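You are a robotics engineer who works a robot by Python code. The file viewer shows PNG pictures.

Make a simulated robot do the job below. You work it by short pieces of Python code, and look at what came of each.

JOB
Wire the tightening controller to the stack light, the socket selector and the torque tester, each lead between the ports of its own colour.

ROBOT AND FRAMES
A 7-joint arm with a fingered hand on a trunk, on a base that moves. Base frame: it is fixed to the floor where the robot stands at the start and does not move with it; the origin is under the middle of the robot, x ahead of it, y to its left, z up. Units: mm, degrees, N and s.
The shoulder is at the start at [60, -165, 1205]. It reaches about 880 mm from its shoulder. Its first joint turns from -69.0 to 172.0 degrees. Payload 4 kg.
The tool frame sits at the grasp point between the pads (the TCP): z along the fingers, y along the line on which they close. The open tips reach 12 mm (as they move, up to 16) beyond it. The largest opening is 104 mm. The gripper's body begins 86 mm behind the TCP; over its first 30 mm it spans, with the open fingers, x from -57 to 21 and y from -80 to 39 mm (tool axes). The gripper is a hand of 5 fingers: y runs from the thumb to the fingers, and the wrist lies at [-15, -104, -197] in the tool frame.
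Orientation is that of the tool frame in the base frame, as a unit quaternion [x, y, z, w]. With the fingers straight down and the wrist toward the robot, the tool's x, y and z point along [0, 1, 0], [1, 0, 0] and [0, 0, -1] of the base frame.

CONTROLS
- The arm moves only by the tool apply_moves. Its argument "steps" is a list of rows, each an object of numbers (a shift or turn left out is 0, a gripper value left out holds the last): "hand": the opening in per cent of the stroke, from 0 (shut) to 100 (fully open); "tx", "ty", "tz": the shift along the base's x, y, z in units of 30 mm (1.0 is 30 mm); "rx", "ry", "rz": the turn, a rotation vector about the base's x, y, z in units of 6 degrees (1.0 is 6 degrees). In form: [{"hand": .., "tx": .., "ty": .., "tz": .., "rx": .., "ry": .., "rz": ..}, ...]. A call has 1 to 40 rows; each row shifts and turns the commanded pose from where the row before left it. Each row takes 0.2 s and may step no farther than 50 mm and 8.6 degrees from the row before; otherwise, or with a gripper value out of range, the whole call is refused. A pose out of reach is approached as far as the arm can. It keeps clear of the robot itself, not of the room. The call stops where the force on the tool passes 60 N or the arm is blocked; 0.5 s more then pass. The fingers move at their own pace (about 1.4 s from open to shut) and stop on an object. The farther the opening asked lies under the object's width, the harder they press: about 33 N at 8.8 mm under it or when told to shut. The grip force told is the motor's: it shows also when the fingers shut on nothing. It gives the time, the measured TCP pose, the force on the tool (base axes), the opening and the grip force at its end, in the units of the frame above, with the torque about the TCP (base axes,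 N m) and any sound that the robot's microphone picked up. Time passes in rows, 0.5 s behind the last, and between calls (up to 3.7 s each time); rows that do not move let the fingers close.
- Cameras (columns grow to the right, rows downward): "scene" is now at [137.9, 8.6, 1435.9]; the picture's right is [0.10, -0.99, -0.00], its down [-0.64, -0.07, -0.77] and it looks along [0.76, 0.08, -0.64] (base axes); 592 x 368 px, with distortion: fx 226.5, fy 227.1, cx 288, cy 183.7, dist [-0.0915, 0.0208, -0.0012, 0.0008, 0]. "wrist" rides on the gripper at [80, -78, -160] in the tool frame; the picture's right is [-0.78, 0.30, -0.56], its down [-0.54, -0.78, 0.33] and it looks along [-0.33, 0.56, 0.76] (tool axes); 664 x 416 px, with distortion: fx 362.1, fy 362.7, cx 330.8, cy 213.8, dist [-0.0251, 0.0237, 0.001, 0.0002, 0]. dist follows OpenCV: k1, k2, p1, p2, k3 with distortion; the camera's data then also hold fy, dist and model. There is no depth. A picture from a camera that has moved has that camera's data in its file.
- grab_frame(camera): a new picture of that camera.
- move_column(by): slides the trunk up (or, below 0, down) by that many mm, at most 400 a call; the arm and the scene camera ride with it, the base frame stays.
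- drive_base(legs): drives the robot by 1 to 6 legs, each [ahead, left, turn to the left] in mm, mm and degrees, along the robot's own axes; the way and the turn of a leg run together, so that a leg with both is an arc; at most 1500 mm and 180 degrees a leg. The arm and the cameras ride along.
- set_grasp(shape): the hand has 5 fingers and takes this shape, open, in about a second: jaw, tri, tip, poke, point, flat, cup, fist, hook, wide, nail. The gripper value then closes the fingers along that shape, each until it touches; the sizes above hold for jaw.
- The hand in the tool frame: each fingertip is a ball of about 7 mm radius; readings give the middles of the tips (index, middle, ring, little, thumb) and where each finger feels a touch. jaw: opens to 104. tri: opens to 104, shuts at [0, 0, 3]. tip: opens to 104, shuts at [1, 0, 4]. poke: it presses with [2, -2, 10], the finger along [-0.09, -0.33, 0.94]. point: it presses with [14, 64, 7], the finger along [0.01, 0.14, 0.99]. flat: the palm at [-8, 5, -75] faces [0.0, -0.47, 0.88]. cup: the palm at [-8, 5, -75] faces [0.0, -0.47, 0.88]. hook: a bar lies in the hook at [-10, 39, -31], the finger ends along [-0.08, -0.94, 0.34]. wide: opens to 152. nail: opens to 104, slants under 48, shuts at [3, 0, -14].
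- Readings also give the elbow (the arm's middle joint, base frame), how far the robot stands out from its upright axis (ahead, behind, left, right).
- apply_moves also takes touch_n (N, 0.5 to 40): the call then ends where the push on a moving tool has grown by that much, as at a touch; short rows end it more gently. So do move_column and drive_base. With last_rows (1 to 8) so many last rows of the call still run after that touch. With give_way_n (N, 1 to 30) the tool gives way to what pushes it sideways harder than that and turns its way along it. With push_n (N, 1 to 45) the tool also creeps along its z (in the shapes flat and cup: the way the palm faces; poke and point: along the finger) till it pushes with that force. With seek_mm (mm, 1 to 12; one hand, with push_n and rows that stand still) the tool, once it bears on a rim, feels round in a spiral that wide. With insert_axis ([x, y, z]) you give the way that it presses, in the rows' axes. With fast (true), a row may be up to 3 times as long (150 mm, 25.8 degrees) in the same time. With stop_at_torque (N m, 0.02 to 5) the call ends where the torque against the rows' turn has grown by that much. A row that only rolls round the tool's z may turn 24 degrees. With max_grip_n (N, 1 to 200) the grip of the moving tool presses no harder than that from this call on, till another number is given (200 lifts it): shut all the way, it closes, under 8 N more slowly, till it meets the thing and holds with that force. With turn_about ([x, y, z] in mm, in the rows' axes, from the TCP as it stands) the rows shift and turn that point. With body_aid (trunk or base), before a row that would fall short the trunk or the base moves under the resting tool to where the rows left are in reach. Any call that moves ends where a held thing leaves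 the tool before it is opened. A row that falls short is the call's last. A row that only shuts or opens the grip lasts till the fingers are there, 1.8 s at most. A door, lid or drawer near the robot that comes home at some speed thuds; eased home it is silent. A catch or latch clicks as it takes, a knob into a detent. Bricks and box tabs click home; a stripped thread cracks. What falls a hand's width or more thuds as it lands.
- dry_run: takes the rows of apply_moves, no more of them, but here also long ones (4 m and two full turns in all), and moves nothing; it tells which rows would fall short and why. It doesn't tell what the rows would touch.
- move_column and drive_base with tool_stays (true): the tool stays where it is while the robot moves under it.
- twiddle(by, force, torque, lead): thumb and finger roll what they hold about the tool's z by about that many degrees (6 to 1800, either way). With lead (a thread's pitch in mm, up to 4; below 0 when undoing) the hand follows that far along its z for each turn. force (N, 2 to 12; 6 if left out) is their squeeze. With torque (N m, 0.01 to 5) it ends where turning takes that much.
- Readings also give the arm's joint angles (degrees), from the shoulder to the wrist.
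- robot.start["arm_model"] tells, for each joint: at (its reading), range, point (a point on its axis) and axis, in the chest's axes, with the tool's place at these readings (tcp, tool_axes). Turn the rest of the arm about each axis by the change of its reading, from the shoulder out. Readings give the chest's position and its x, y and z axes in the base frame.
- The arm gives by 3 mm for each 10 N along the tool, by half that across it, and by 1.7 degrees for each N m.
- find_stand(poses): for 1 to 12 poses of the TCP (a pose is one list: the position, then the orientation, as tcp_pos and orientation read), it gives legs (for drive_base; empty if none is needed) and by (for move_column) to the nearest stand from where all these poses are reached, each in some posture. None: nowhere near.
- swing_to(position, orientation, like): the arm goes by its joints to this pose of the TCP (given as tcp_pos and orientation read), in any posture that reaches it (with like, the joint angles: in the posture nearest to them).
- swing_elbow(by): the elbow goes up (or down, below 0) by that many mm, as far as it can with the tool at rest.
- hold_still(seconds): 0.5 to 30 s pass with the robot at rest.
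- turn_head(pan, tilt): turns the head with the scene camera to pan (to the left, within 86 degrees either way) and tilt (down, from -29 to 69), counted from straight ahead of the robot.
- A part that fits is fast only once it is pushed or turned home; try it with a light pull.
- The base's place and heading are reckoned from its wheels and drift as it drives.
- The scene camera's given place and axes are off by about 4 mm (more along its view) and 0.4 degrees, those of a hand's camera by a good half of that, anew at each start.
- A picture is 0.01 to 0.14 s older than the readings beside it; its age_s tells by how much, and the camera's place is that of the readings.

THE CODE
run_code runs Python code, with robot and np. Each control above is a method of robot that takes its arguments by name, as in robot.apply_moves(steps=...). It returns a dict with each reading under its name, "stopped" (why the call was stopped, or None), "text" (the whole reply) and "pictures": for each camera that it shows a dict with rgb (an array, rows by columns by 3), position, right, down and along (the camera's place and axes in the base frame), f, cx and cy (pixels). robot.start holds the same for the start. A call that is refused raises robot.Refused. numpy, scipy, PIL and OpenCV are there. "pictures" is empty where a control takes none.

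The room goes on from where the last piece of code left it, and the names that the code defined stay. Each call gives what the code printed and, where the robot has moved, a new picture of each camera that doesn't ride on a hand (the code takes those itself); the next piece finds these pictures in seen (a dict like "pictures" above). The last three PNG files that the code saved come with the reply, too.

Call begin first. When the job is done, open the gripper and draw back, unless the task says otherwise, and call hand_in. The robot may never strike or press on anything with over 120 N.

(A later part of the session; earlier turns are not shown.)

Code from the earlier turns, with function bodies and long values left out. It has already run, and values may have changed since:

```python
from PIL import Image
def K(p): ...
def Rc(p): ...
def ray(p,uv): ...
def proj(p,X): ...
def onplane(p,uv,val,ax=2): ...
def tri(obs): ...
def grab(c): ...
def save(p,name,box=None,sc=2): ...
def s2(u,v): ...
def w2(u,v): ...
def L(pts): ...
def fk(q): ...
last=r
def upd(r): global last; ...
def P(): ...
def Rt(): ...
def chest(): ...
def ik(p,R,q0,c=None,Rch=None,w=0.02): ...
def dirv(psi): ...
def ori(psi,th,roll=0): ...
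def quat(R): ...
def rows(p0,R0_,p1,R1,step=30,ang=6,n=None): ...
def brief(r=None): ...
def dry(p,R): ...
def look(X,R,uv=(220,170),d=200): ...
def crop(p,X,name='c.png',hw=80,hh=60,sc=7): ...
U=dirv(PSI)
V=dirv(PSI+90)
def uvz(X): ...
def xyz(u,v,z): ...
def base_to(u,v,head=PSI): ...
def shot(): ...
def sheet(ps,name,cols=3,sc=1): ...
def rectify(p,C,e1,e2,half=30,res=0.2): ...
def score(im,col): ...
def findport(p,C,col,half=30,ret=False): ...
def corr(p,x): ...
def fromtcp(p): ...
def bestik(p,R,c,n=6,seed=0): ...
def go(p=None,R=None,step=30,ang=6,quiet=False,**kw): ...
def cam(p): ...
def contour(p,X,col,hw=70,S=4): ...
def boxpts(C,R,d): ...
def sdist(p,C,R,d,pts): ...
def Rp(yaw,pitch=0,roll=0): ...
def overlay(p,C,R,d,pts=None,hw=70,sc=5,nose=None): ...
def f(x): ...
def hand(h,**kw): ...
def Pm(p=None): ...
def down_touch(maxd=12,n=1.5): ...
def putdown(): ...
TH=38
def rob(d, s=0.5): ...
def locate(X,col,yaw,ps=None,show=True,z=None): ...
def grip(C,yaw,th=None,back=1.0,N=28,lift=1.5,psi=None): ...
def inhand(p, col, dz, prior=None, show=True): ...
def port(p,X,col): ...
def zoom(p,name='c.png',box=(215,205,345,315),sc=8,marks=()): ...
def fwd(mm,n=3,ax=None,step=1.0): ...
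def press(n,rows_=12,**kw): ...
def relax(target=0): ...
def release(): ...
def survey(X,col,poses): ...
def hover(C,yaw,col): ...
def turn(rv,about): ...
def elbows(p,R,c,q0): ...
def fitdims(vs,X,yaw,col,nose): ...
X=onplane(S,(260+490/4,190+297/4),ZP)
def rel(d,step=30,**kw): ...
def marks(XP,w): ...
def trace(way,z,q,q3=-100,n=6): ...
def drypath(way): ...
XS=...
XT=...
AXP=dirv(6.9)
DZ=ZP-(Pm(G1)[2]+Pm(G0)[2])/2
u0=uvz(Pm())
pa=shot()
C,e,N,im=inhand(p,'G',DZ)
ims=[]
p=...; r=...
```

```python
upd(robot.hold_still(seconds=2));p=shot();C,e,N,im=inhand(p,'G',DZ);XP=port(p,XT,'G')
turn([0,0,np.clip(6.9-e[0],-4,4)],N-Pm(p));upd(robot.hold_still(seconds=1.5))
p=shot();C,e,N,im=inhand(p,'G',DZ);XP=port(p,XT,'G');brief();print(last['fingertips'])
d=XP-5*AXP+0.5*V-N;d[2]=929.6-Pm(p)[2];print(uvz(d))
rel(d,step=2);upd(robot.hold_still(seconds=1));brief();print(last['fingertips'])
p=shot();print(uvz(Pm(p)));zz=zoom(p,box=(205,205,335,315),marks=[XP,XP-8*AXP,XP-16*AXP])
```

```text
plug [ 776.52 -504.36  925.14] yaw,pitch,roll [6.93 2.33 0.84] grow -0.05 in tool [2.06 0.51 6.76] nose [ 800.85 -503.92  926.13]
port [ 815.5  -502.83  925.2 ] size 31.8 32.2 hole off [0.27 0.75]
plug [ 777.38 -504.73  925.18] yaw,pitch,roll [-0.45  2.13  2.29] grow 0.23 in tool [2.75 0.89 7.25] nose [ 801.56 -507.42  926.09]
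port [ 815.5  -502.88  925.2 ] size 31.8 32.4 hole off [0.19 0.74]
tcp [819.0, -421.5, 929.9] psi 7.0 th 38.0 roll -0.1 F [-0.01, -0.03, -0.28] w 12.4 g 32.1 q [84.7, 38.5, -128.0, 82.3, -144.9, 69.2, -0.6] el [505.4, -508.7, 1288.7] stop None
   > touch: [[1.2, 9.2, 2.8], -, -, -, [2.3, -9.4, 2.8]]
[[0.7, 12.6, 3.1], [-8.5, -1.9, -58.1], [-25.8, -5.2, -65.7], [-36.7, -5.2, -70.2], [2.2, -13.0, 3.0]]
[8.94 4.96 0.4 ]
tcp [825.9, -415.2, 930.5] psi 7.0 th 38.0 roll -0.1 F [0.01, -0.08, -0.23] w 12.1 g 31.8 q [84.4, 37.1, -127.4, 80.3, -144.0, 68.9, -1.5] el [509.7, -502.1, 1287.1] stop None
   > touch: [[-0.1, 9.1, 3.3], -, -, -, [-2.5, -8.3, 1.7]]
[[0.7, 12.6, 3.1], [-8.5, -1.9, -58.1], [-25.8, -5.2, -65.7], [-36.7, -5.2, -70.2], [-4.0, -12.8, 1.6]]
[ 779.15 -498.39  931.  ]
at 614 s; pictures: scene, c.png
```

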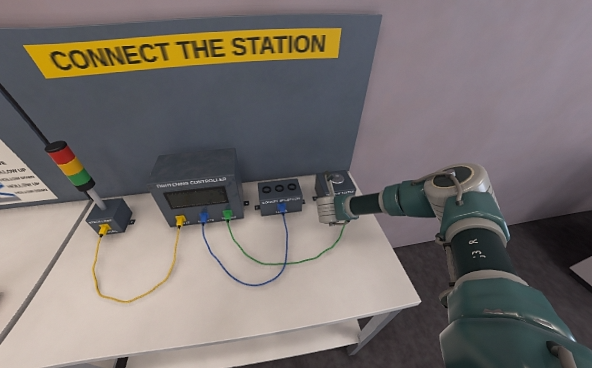

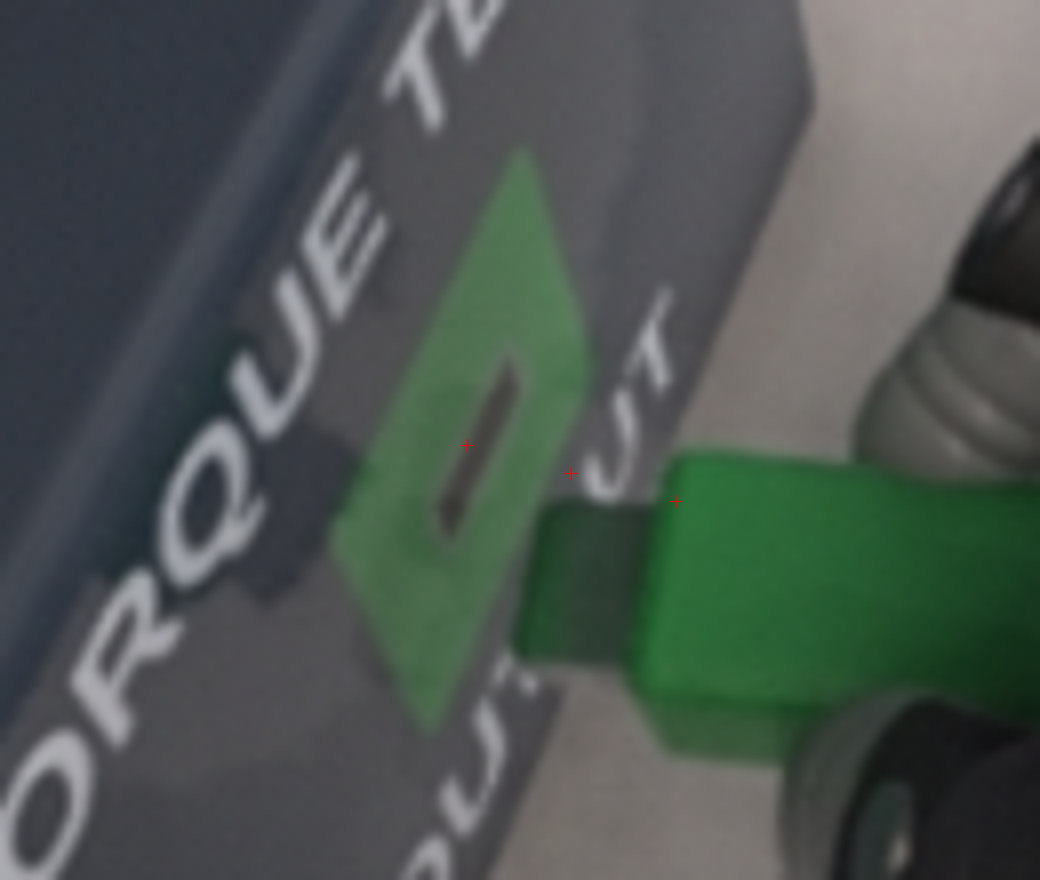

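```python
rel(-12*AXP-3.5*V,step=4)
r=upd(robot.apply_moves(steps=[{'hand':0}]+[{}]*5,max_grip_n=20));brief()
for i in range(10):
    r=upd(robot.hold_still(seconds=0.5+0.07*i));p=shot();print(round(r['time_s'],1),r['fingertips'][0],r['fingertips'][4],r['grasp_force'],end=' ');inhand(p,'G',DZ)
```

```text
tcp [814.3, -421.1, 930.7] psi 7.0 th 38.0 roll -0.1 F [-0.12, 0.18, -0.19] w 12.5 g 20.8 q [84.8, 38.8, -127.8, 83.3, -145.2, 69.9, -0.4] el [505.1, -510.8, 1290.9] stop None
   > touch: [[1.5, 9.4, 3.1], -, -, -, [2.5, -8.4, 3.5]]
617.5 [1.2, 12.8, 3.7] [2.4, -14.1, 3.6] 20.2 plug [ 773.15 -502.92  926.15] yaw,pitch,roll [3.89 2.91 2.11] grow 0.06 in tool [2.51 0.39 7.1 ] nose [ 797.46 -503.78  927.38]
618.1 [1.2, 12.8, 3.7] [2.4, -14.1, 3.6] 20.4 plug [ 773.14 -502.91  926.15] yaw,pitch,roll [3.77 2.89 1.97] grow 0.08 in tool [2.5  0.38 7.09] nose [ 797.44 -503.81  927.38]
618.7 [1.2, 12.8, 3.7] [2.4, -14.1, 3.6] 19.8 plug [ 773.16 -502.93  926.15] yaw,pitch,roll [3.85 2.97 1.84] grow 0.05 in tool [2.51 0.4  7.1 ] nose [ 797.46 -503.8   927.41]
619.4 [1.2, 12.8, 3.7] [2.4, -14.1, 3.6] 19.7 plug [ 773.19 -502.94  926.15] yaw,pitch,roll [3.8  2.8  1.92] grow 0.07 in tool [2.5  0.4  7.09] nose [ 797.49 -503.83  927.34]
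620.2 [1.2, 12.8, 3.7] [-0.7, -14.2, 3.0] 20.2 plug [ 771.58 -502.32  926.15] yaw,pitch,roll [10.15  0.07 -0.16] grow -0.07 in tool [ 1.28 -0.24  6.14] nose [ 795.86 -500.52  926.18]
621.2 [1.2, 12.8, 3.7] [-0.7, -14.2, 3.0] 19.5 plug [ 771.78 -502.41  926.14] yaw,pitch,roll [10.13  1.03  0.09] grow -0.10 in tool [ 1.43 -0.15  6.27] nose [ 796.06 -500.61  926.58]
622.1 [1.2, 12.8, 3.7] [-0.3, -13.8, 3.0] 20.3 plug [ 772.04 -502.63  926.15] yaw,pitch,roll [9.15 1.45 0.59] grow -0.02 in tool [1.64 0.07 6.42] nose [ 796.35 -501.25  926.77]
623.1 [1.2, 12.8, 3.7] [0.2, -13.7, 2.9] 19.7 plug [ 772.56 -502.75  926.14] yaw,pitch,roll [7.58 2.27 1.21] grow -0.02 in tool [2.04 0.21 6.74] nose [ 796.88 -502.04  927.11]
624.2 [1.2, 12.8, 3.7] [0.2, -13.7, 2.9] 19.6 plug [ 772.56 -502.75  926.14] yaw,pitch,roll [7.54 2.31 1.33] grow -0.03 in tool [2.04 0.21 6.75] nose [ 796.88 -502.06  927.12]
625.3 [1.2, 12.8, 3.7] [3.5, -14.0, 2.6] 20.0 plug [ 773.59 -503.09  926.17] yaw,pitch,roll [2.11 2.84 2.37] grow 0.19 in tool [2.83 0.52 7.33] nose [ 797.85 -504.7   927.37]
at 625 s; pictures: scene
```

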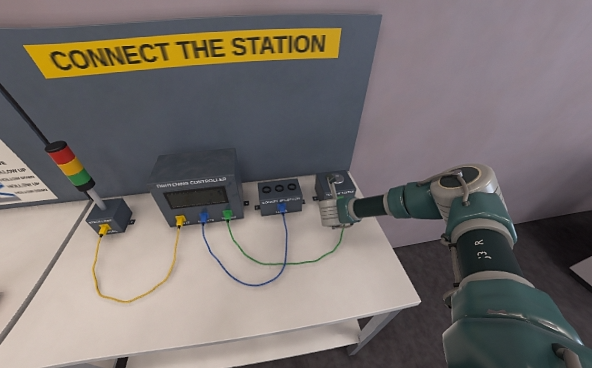

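```python
def edge(p):
    a=p['rgb'].astype(float);s=a[...,1]-(a[...,0]+a[...,2])/2
    col=s[245:285,295:300].mean(1);hi=col[-8:].mean();lo=col[:3].mean();t=(hi+lo)/2
    k=np.argmax(col>t);return 245+k-1+(t-col[k-1])/(col[k]-col[k-1])
rel([0,0,-0.8]);D=[]
for i in range(12):
    r=upd(robot.hold_still(seconds=0.7));p=shot();C,e,N,im=inhand(p,'G',DZ);X=port(p,XT,'G') if i in(0,11) else X
    D.append([edge(p),(N-X)@dirv(96.9),e[0],r['fingertips'][4][0],r['time_s']])
D=np.array(D);print(D);cf=np.polyfit(D[:,0],D[:,1],1);print(cf,np.std(np.polyval(cf,D[:,0])-D[:,1]),(X-N)@AXP,Pm(p))
```

```text
plug [ 771.61 -501.74  925.65] yaw,pitch,roll [3.84 2.9  2.1 ] grow 0.10 in tool [2.45 0.16 7.05] nose [ 795.91 -502.62  926.89]
port [ 813.38 -502.54  925.2 ] size 31.8 32.4 hole off [0.17 0.72]
plug [ 771.61 -501.73  925.75] yaw,pitch,roll [3.63 2.89 2.13] grow 0.09 in tool [2.45 0.15 7.05] nose [ 795.91 -502.69  926.98]
plug [ 771.31 -501.85  925.74] yaw,pitch,roll [4.7  2.89 2.14] grow 0.04 in tool [2.21 0.22 6.88] nose [ 795.63 -502.36  926.97]
plug [ 771.3  -501.92  925.74] yaw,pitch,roll [5.27 2.96 2.02] grow 0.03 in tool [2.2  0.29 6.87] nose [ 795.61 -502.19  927.  ]
plug [ 771.31 -501.87  925.74] yaw,pitch,roll [5.28 2.92 2.04] grow 0.03 in tool [2.2  0.29 6.87] nose [ 795.62 -502.13  926.98]
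plug [ 770.74 -501.47  925.73] yaw,pitch,roll [7.92 2.66 1.43] grow -0.07 in tool [ 1.75 -0.12  6.54] nose [ 795.05 -500.62  926.86]
plug [ 770.56 -501.48  925.73] yaw,pitch,roll [8.03 1.96 1.21] grow -0.06 in tool [ 1.62 -0.16  6.43] nose [ 794.88 -500.58  926.57]
plug [ 770.57 -501.48  925.73] yaw,pitch,roll [8.12 2.33 1.22] grow -0.07 in tool [ 1.63 -0.16  6.43] nose [ 794.88 -500.54  926.72]
plug [ 770.91 -501.57  925.73] yaw,pitch,roll [7.46 2.68 1.35] grow -0.05 in tool [ 1.89 -0.07  6.64] nose [ 795.22 -500.9   926.87]
plug [ 770.94 -501.5   925.74] yaw,pitch,roll [7.12 2.53 1.41] grow -0.03 in tool [ 1.92 -0.09  6.65] nose [ 795.26 -500.98  926.81]
plug [ 770.94 -501.49  925.74] yaw,pitch,roll [7.24 2.55 1.42] grow -0.03 in tool [ 1.92 -0.1   6.66] nose [ 795.26 -500.92  926.82]
plug [ 770.91 -501.48  925.74] yaw,pitch,roll [6.97 2.44 1.39] grow -0.01 in tool [ 1.89 -0.11  6.63] nose [ 795.23 -501.02  926.77]
port [ 813.41 -502.52  925.2 ] size 31.8 32.4 hole off [0.21 0.74]
[[254.57   0.23   3.84   2.4  626.7 ]
 [254.52   0.16   3.63   2.4  627.4 ]
 [254.85   0.5    4.7    2.4  628.1 ]
 [254.87   0.66   5.27   2.4  628.8 ]
 [254.94   0.72   5.28   2.4  629.5 ]
 [256.81   2.25   7.92  -0.8  630.2 ]
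 [257.06   2.29   8.03  -0.8  630.9 ]
 [257.07   2.32   8.12  -0.8  631.6 ]
 [256.54   1.96   7.46   1.   632.3 ]
 [256.45   1.88   7.12   1.   633.  ]
 [256.46   1.93   7.24   1.   633.7 ]
 [256.45   1.81   6.97   1.   634.4 ]]
[   0.83 -211.16] 0.07287833172618723 18.150947408301967 [ 812.85 -420.36  929.8 ]
at 634 s; pictures: scene
```

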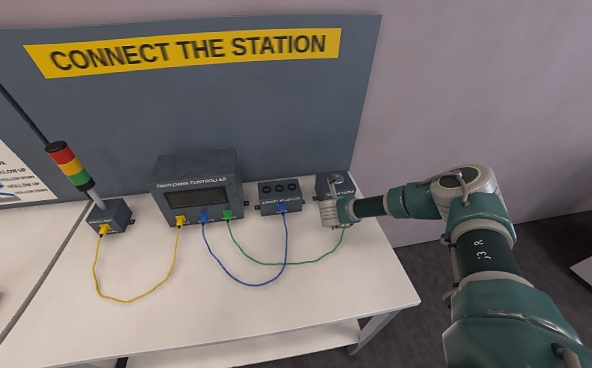

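```python
XP=X.copy()
rel(13.5*AXP-1.4*V,step=3)
for i in range(3):
    upd(robot.hold_still(seconds=0.7));p=shot();print(edge(p),last['fingertips'][4],uvz(Pm(p)))
zz=zoom(p,box=(205,205,335,315),marks=[XP,XP-8*AXP,XP-16*AXP])
```

```text
256.3105811403509 [1.0, -14.0, 2.8] [ 780.08 -504.02  928.8 ]
255.73611111111111 [1.0, -14.0, 2.8] [ 780.12 -504.07  928.8 ]
255.68928936605317 [1.0, -14.0, 2.8] [ 780.08 -504.02  928.8 ]
at 638 s; pictures: scene, c.png
```

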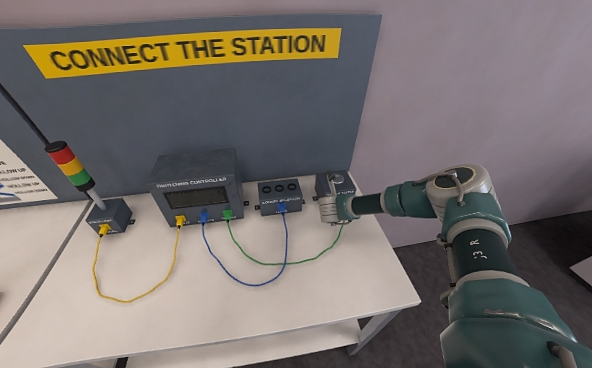

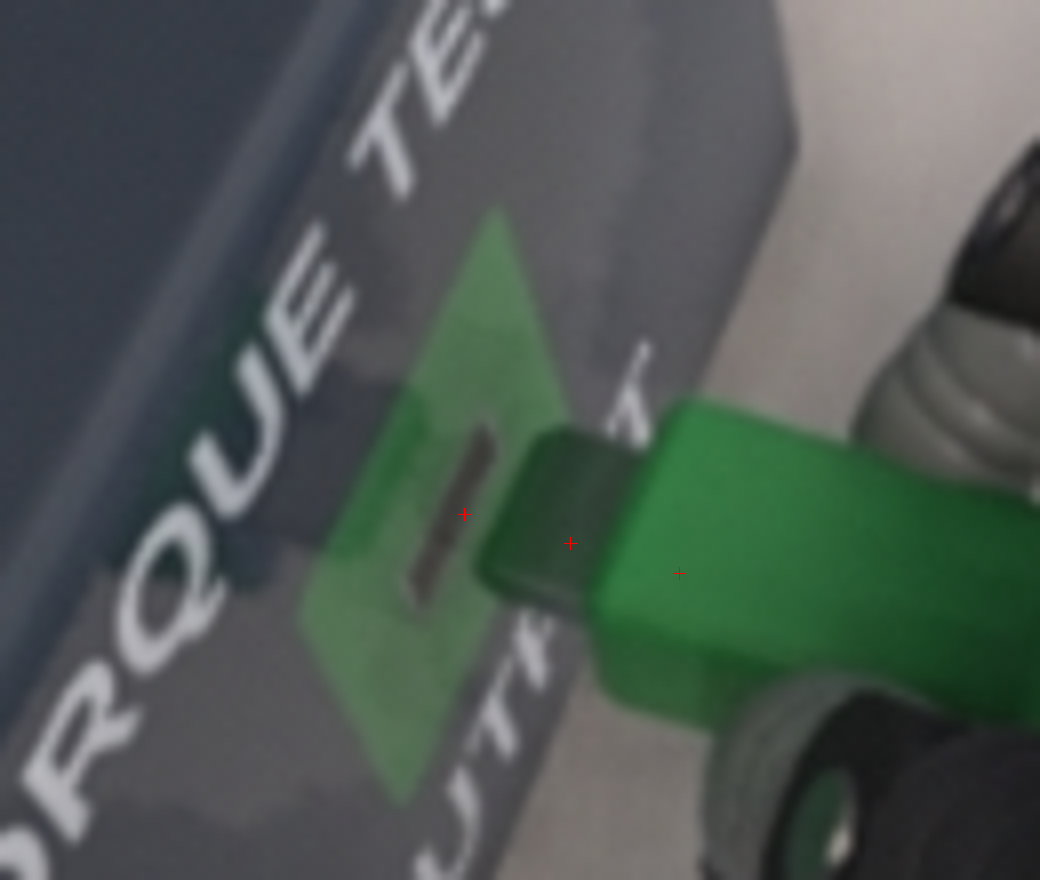

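```python
rel(1.5*V+[0,0,0.2]);pa=shot();print(edge(pa),last['fingertips'][4]);u0=uvz(Pm(pa));zoom(pa,'c0.png',box=(205,205,335,315))
if abs(edge(pa)-255.8)<0.8:
    fwd(9,3,step=1)
p=shot();print(uvz(Pm(p))-u0,edge(p),last['fingertips'][4]);zz=zoom(p,box=(205,205,335,315))
```

```text
255.69973958333333 [1.0, -14.0, 2.8]
tcp [833.5, -418.5, 929.4] psi 7.0 th 38.0 roll -0.1 F [-1.2, -1.0, -0.9] w 12.3 g 20.0 q [83.9, 36.7, -126.8, 78.2, -143.7, 67.8, -2.7] el [509.7, -501.2, 1285.3] stop stopped in row 9: the force on the tool changed by as much as was asked; the commanded pose now lies on the row's line, as far along as the tool got
   > touch: [[1.0, 8.8, 4.1], -, -, -, [0.6, -9.5, 2.8]]
   > stopped in row 9: the force on the tool changed by as much as was asked; the commanded pose now lies on the row's line, as far along as the tool got
uvz [ 786.07 -501.96  929.4 ] F uvz [-1.3  -0.87 -0.9 ]
[6.06 1.69 0.8 ] 255.91638513513513 [1.0, -14.0, 2.8]
at 641 s; pictures: scene, c0.png, c.png
```

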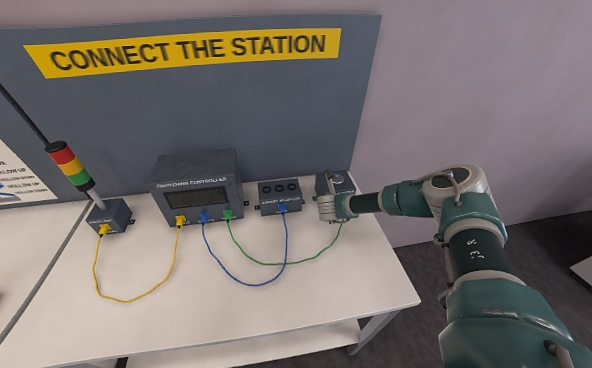

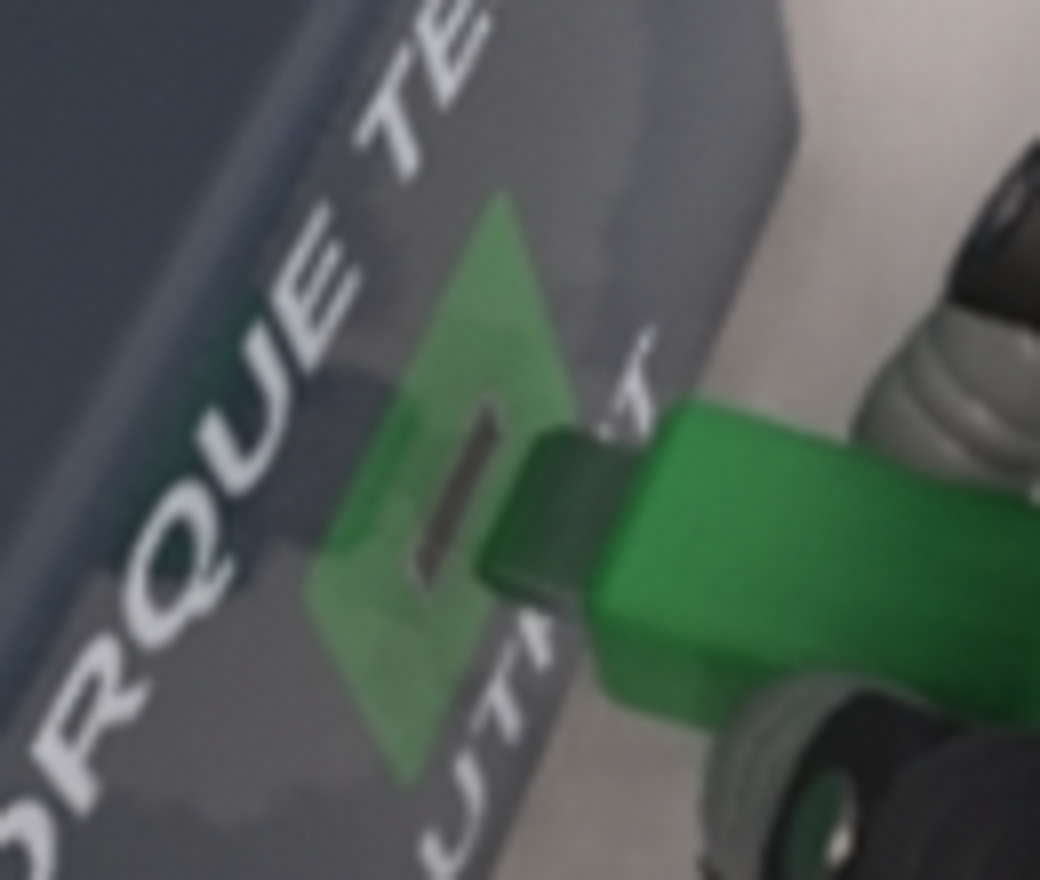

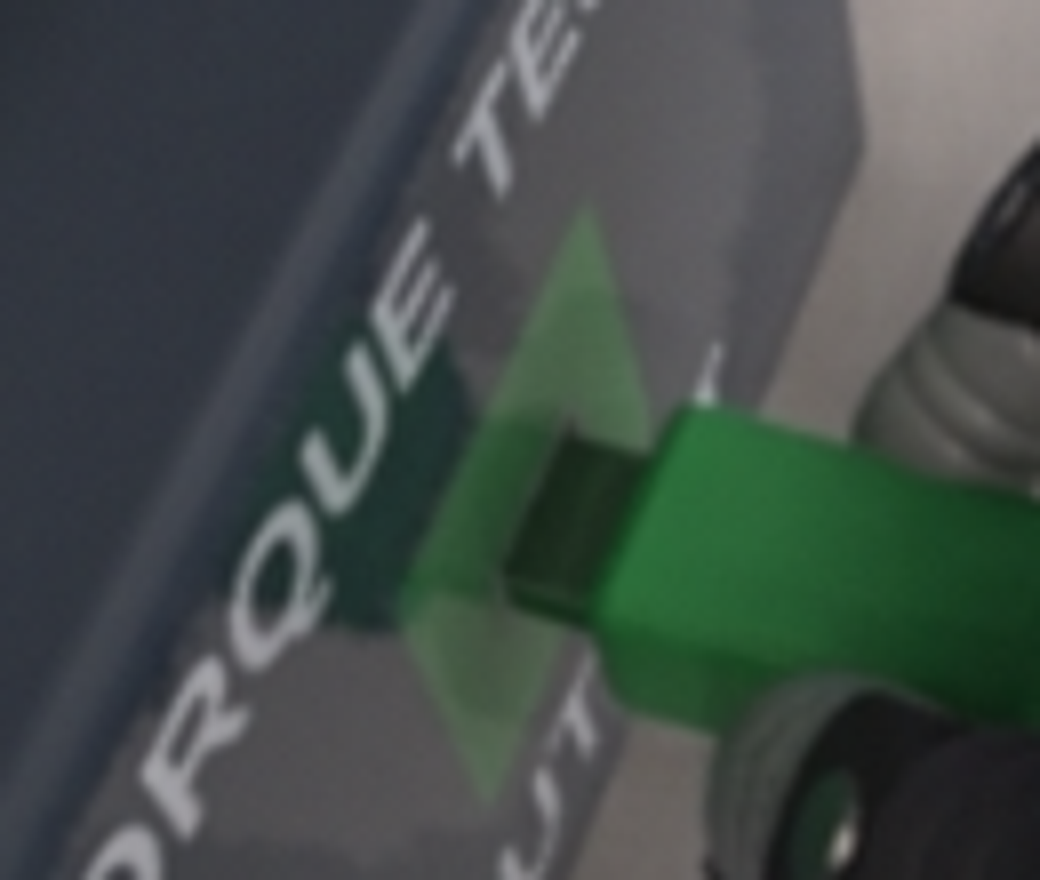

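```python
press(7,5);print(uvz(Pm())-u0)
r=upd(robot.apply_moves(steps=[{'hand':0}]+[{}]*2,max_grip_n=30));brief()
press(16,14);print(uvz(Pm())-u0)
press(16,6)
p=shot();print(uvz(Pm(p))-u0,last['fingertips'][4]);zz=zoom(p)
```

```text
tcp [835.0, -420.4, 930.2] psi 6.9 th 37.9 roll -0.1 F [-3.86, -0.89, -0.56] w 12.3 g 20.2 q [83.8, 36.5, -126.7, 77.6, -143.3, 67.6, -3.2] el [509.0, -500.4, 1284.7] stop None
   > touch: [[1.2, 8.5, 2.9], -, -, -, [0.4, -8.3, 3.1]]
uvz [ 787.36 -504.    930.2 ] F uvz [-3.93 -0.49 -0.56] T [0.0, 0.04, -0.02]
[ 7.7  -0.49  1.59]
tcp [835.3, -420.0, 930.2] psi 7.0 th 37.9 roll -0.1 F [-5.34, -0.85, -0.24] w 11.7 g 29.9 q [83.8, 36.4, -126.7, 77.4, -143.2, 67.4, -3.3] el [510.3, -498.5, 1284.7] stop None
   > touch: [[1.5, 9.2, 2.9], -, -, -, [0.3, -8.5, 2.6]]
tcp [841.7, -418.1, 930.2] psi 6.7 th 37.6 roll 0.0 F [-12.09, -1.83, 1.21] w 11.1 g 30.5 q [83.3, 35.1, -126.2, 74.4, -142.0, 66.4, -4.8] el [513.6, -488.9, 1281.0] stop None
   > touch: [[-0.3, 9.8, 3.3], -, -, -, [-0.5, -8.6, 3.2]]
   > heard: snap
uvz [ 794.26 -502.41  930.2 ] F uvz [-12.21  -0.58   1.21] T [-0.02, 0.04, -0.07]
[15.42  1.08  1.95]
tcp [841.6, -417.6, 930.1] psi 6.9 th 37.6 roll -0.0 F [-16.17, -1.21, 1.11] w 11.2 g 29.9 q [83.3, 35.2, -126.2, 74.5, -142.0, 66.4, -4.9] el [514.0, -492.4, 1280.0] stop None
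   > touch: [[0.9, 9.7, 3.2], -, -, -, [1.0, -8.1, 3.3]]
uvz [ 794.22 -501.9   930.1 ] F uvz [-16.21   0.46   1.11] T [-0.03, 0.06, -0.05]
[15.56  1.49  1.95] [0.3, -11.6, 1.9]
at 647 s; pictures: scene, c.png
```

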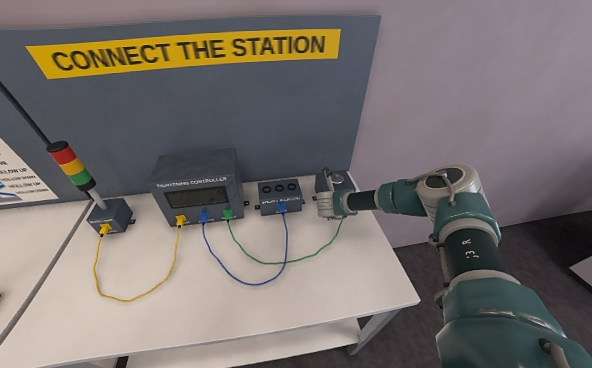

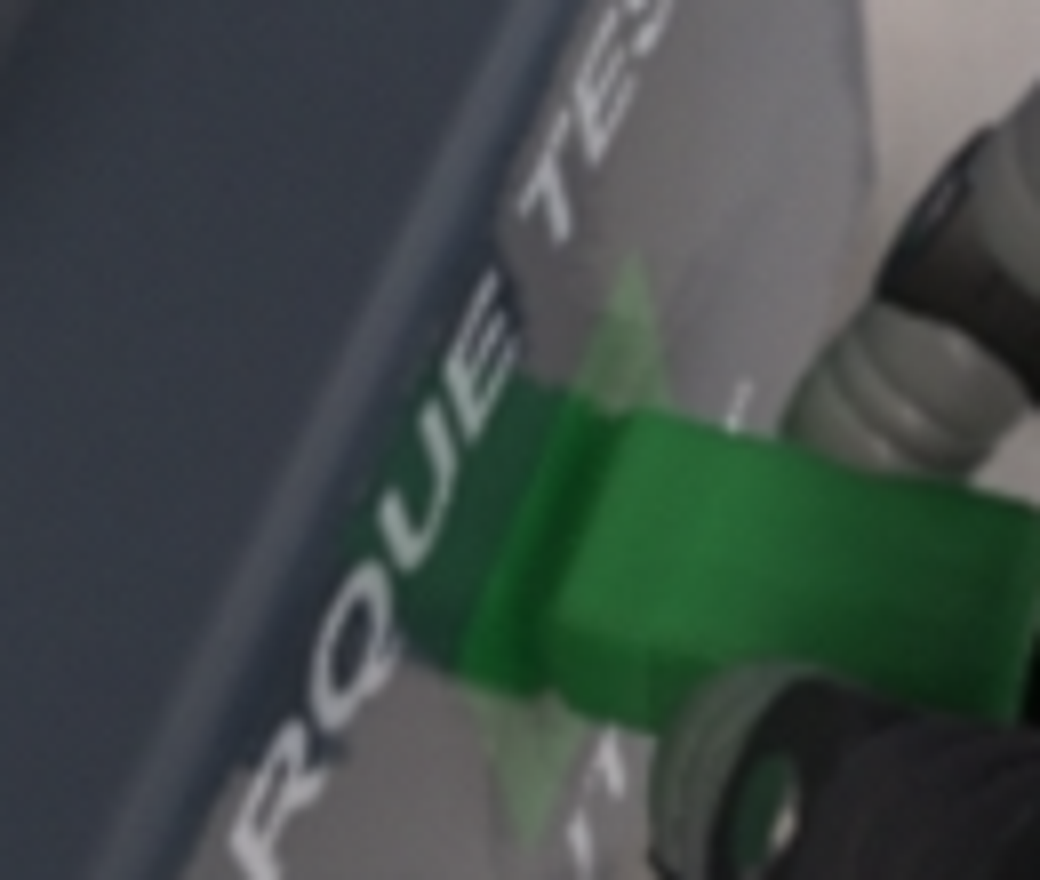

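```python
relax(3);release()
chk=[]
def inspect(X):
    go(X-48*U-25*V+[0,0,55],ori(6.5,TH),quiet=True);p=shot();u=np.round(proj(cam(p),X-12*U)[0]).astype(int)
    chk.append(p['rgb'][u[1]-45:u[1]+45,u[0]-55:u[0]+55])
inspect(XT);inspect(XS)
go(xyz(700,-300,1030),ori(6.5,TH),quiet=True)
base_to(105,150)
go(xyz(700,-90,1030),ori(6.5,TH),quiet=True)
for v in (-84,0,85): inspect(xyz(806,v,925.2))
go(xyz(700,60,1030),ori(6.5,TH),quiet=True)
base_to(105,430)
inspect(xyz(802,357,925.2))
sheet(chk,'c.png',3,5)
```

```text
F [ 2.4  -1.14 -0.81] pos [ 792.45 -502.53  929.6 ]
F [ 0.47 -0.68  0.12] pos [ 793.28 -502.26  929.4 ]
tcp [783.5, -425.3, 980.7] psi 7.0 th 38.1 roll -0.1 F [-0.6, -0.1, -0.1] w 42.5 g 0.1 q [90.8, 45.7, -127.0, 96.3, -145.6, 76.6, -1.6] el [486.3, -542.5, 1316.5] stop None
base [93.0, 149.4, 5.5] [107.86 139.05   0.  ] None
base [61.5, 440.9, 5.2] [106.5  432.24   0.  ] None
at 675 s; pictures: scene, c.png
```

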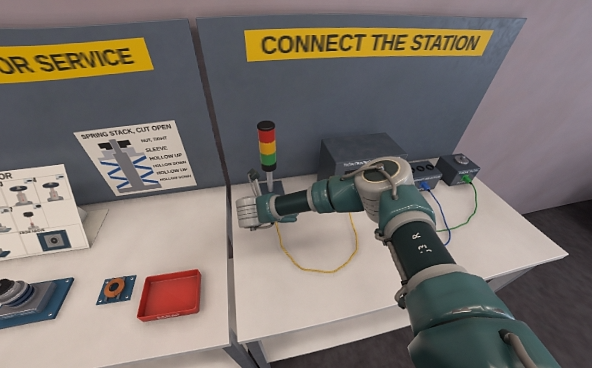

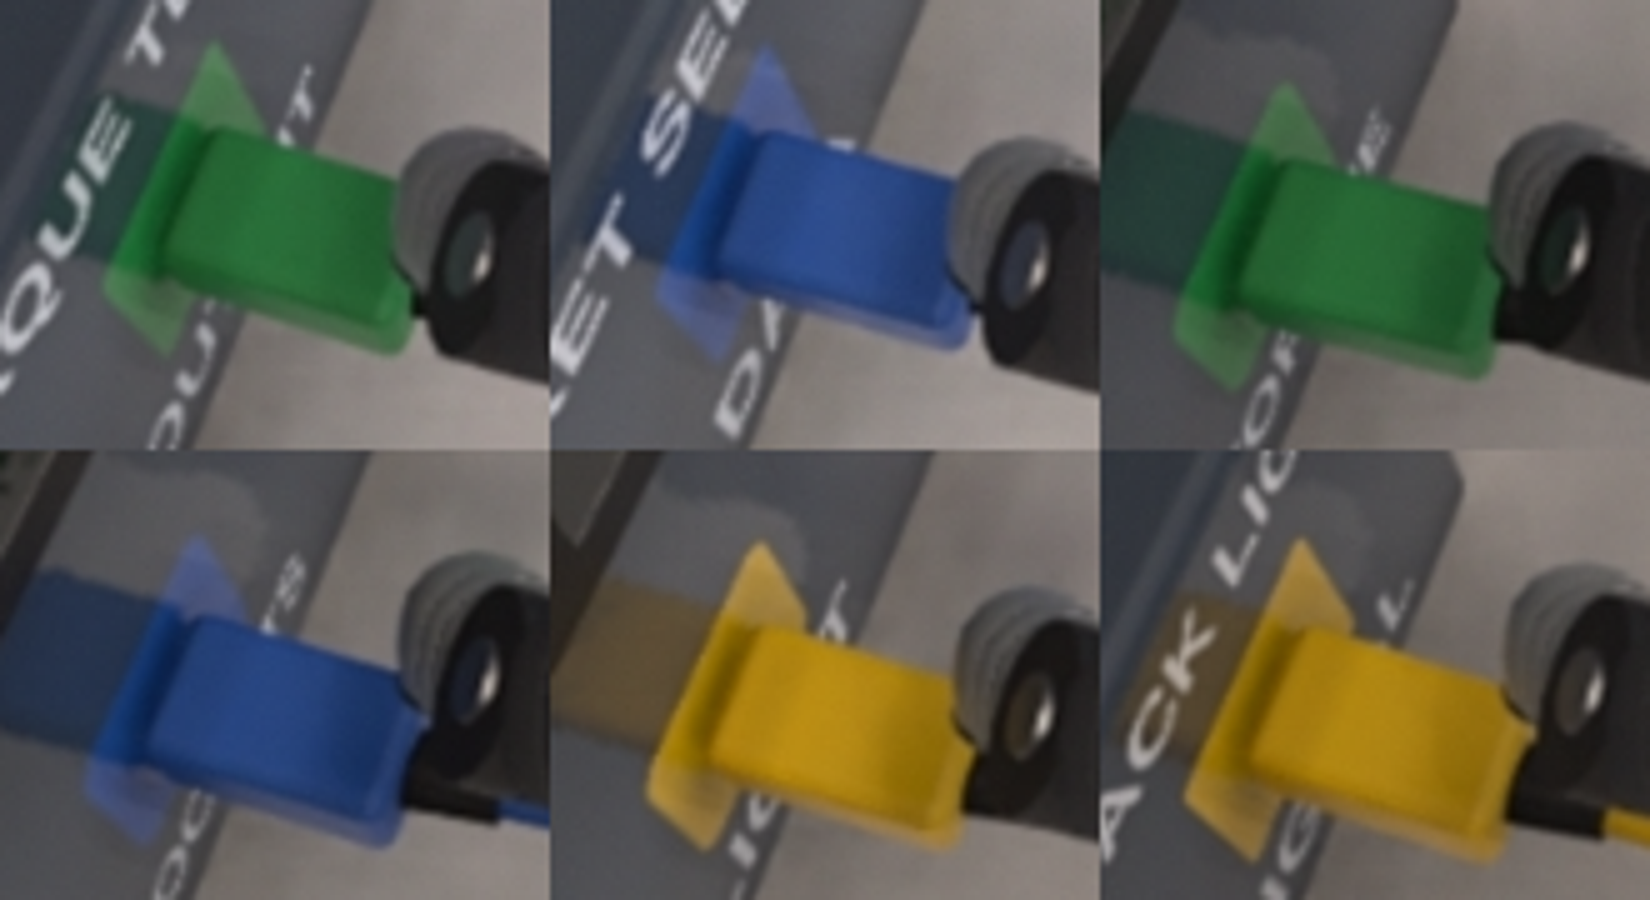

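```python
go(xyz(620,250,1080),ori(20,25),quiet=True);go(xyz(560,50,1170),ori(60,15),quiet=True)
hand(100)
base_to(20,-100)
r=upd(robot.turn_head(pan=0,tilt=38));upd(robot.hold_still(seconds=2));brief()
S=grab('scene');save(S,'s.png',(120,100,480,320),4)
```

```text
base [26.8, -83.9, 5.3] [ 18.03 -86.21   0.  ] None
tcp [523.3, -419.6, 1170.6] psi 59.9 th 15.2 roll 0.1 F [-0.23, 0.1, -0.1] w 98.2 g 0.0 q [119.1, 94.8, -109.6, 123.9, -115.8, 71.6, -107.4] el [127.9, -584.9, 1308.5] stop None
at 692 s; pictures: scene, s.png
```

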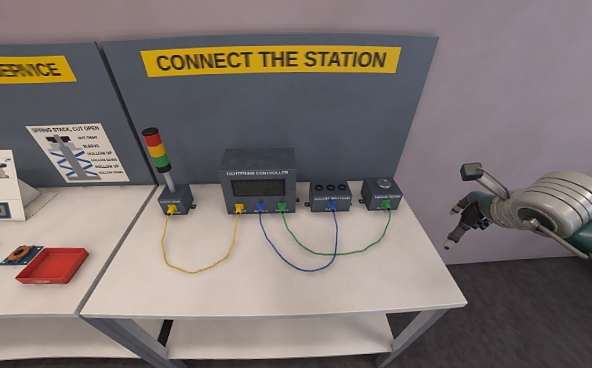

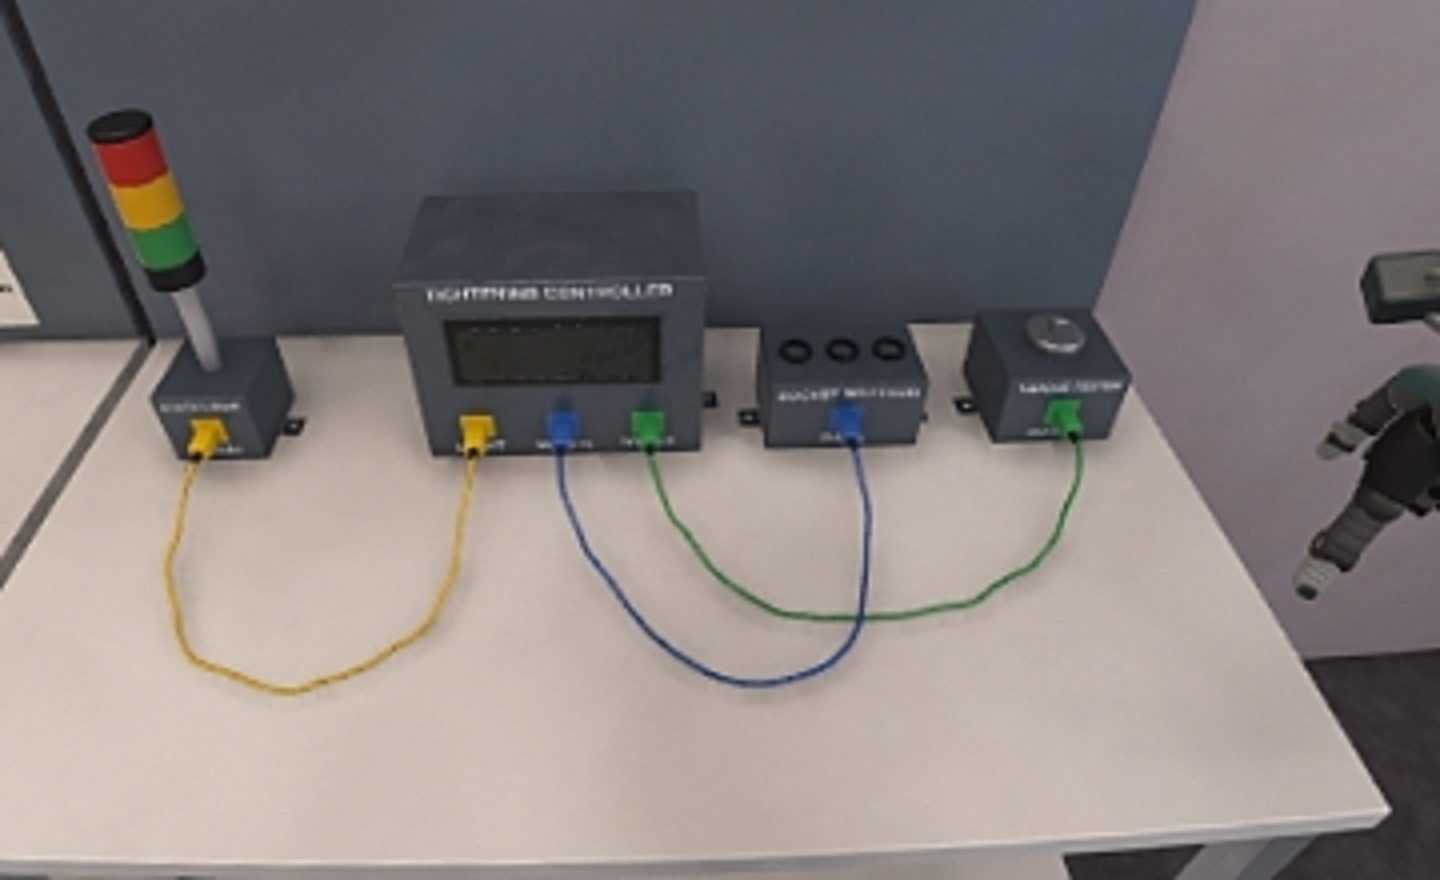

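Request:
hand_in()

```text
Handed in.
```

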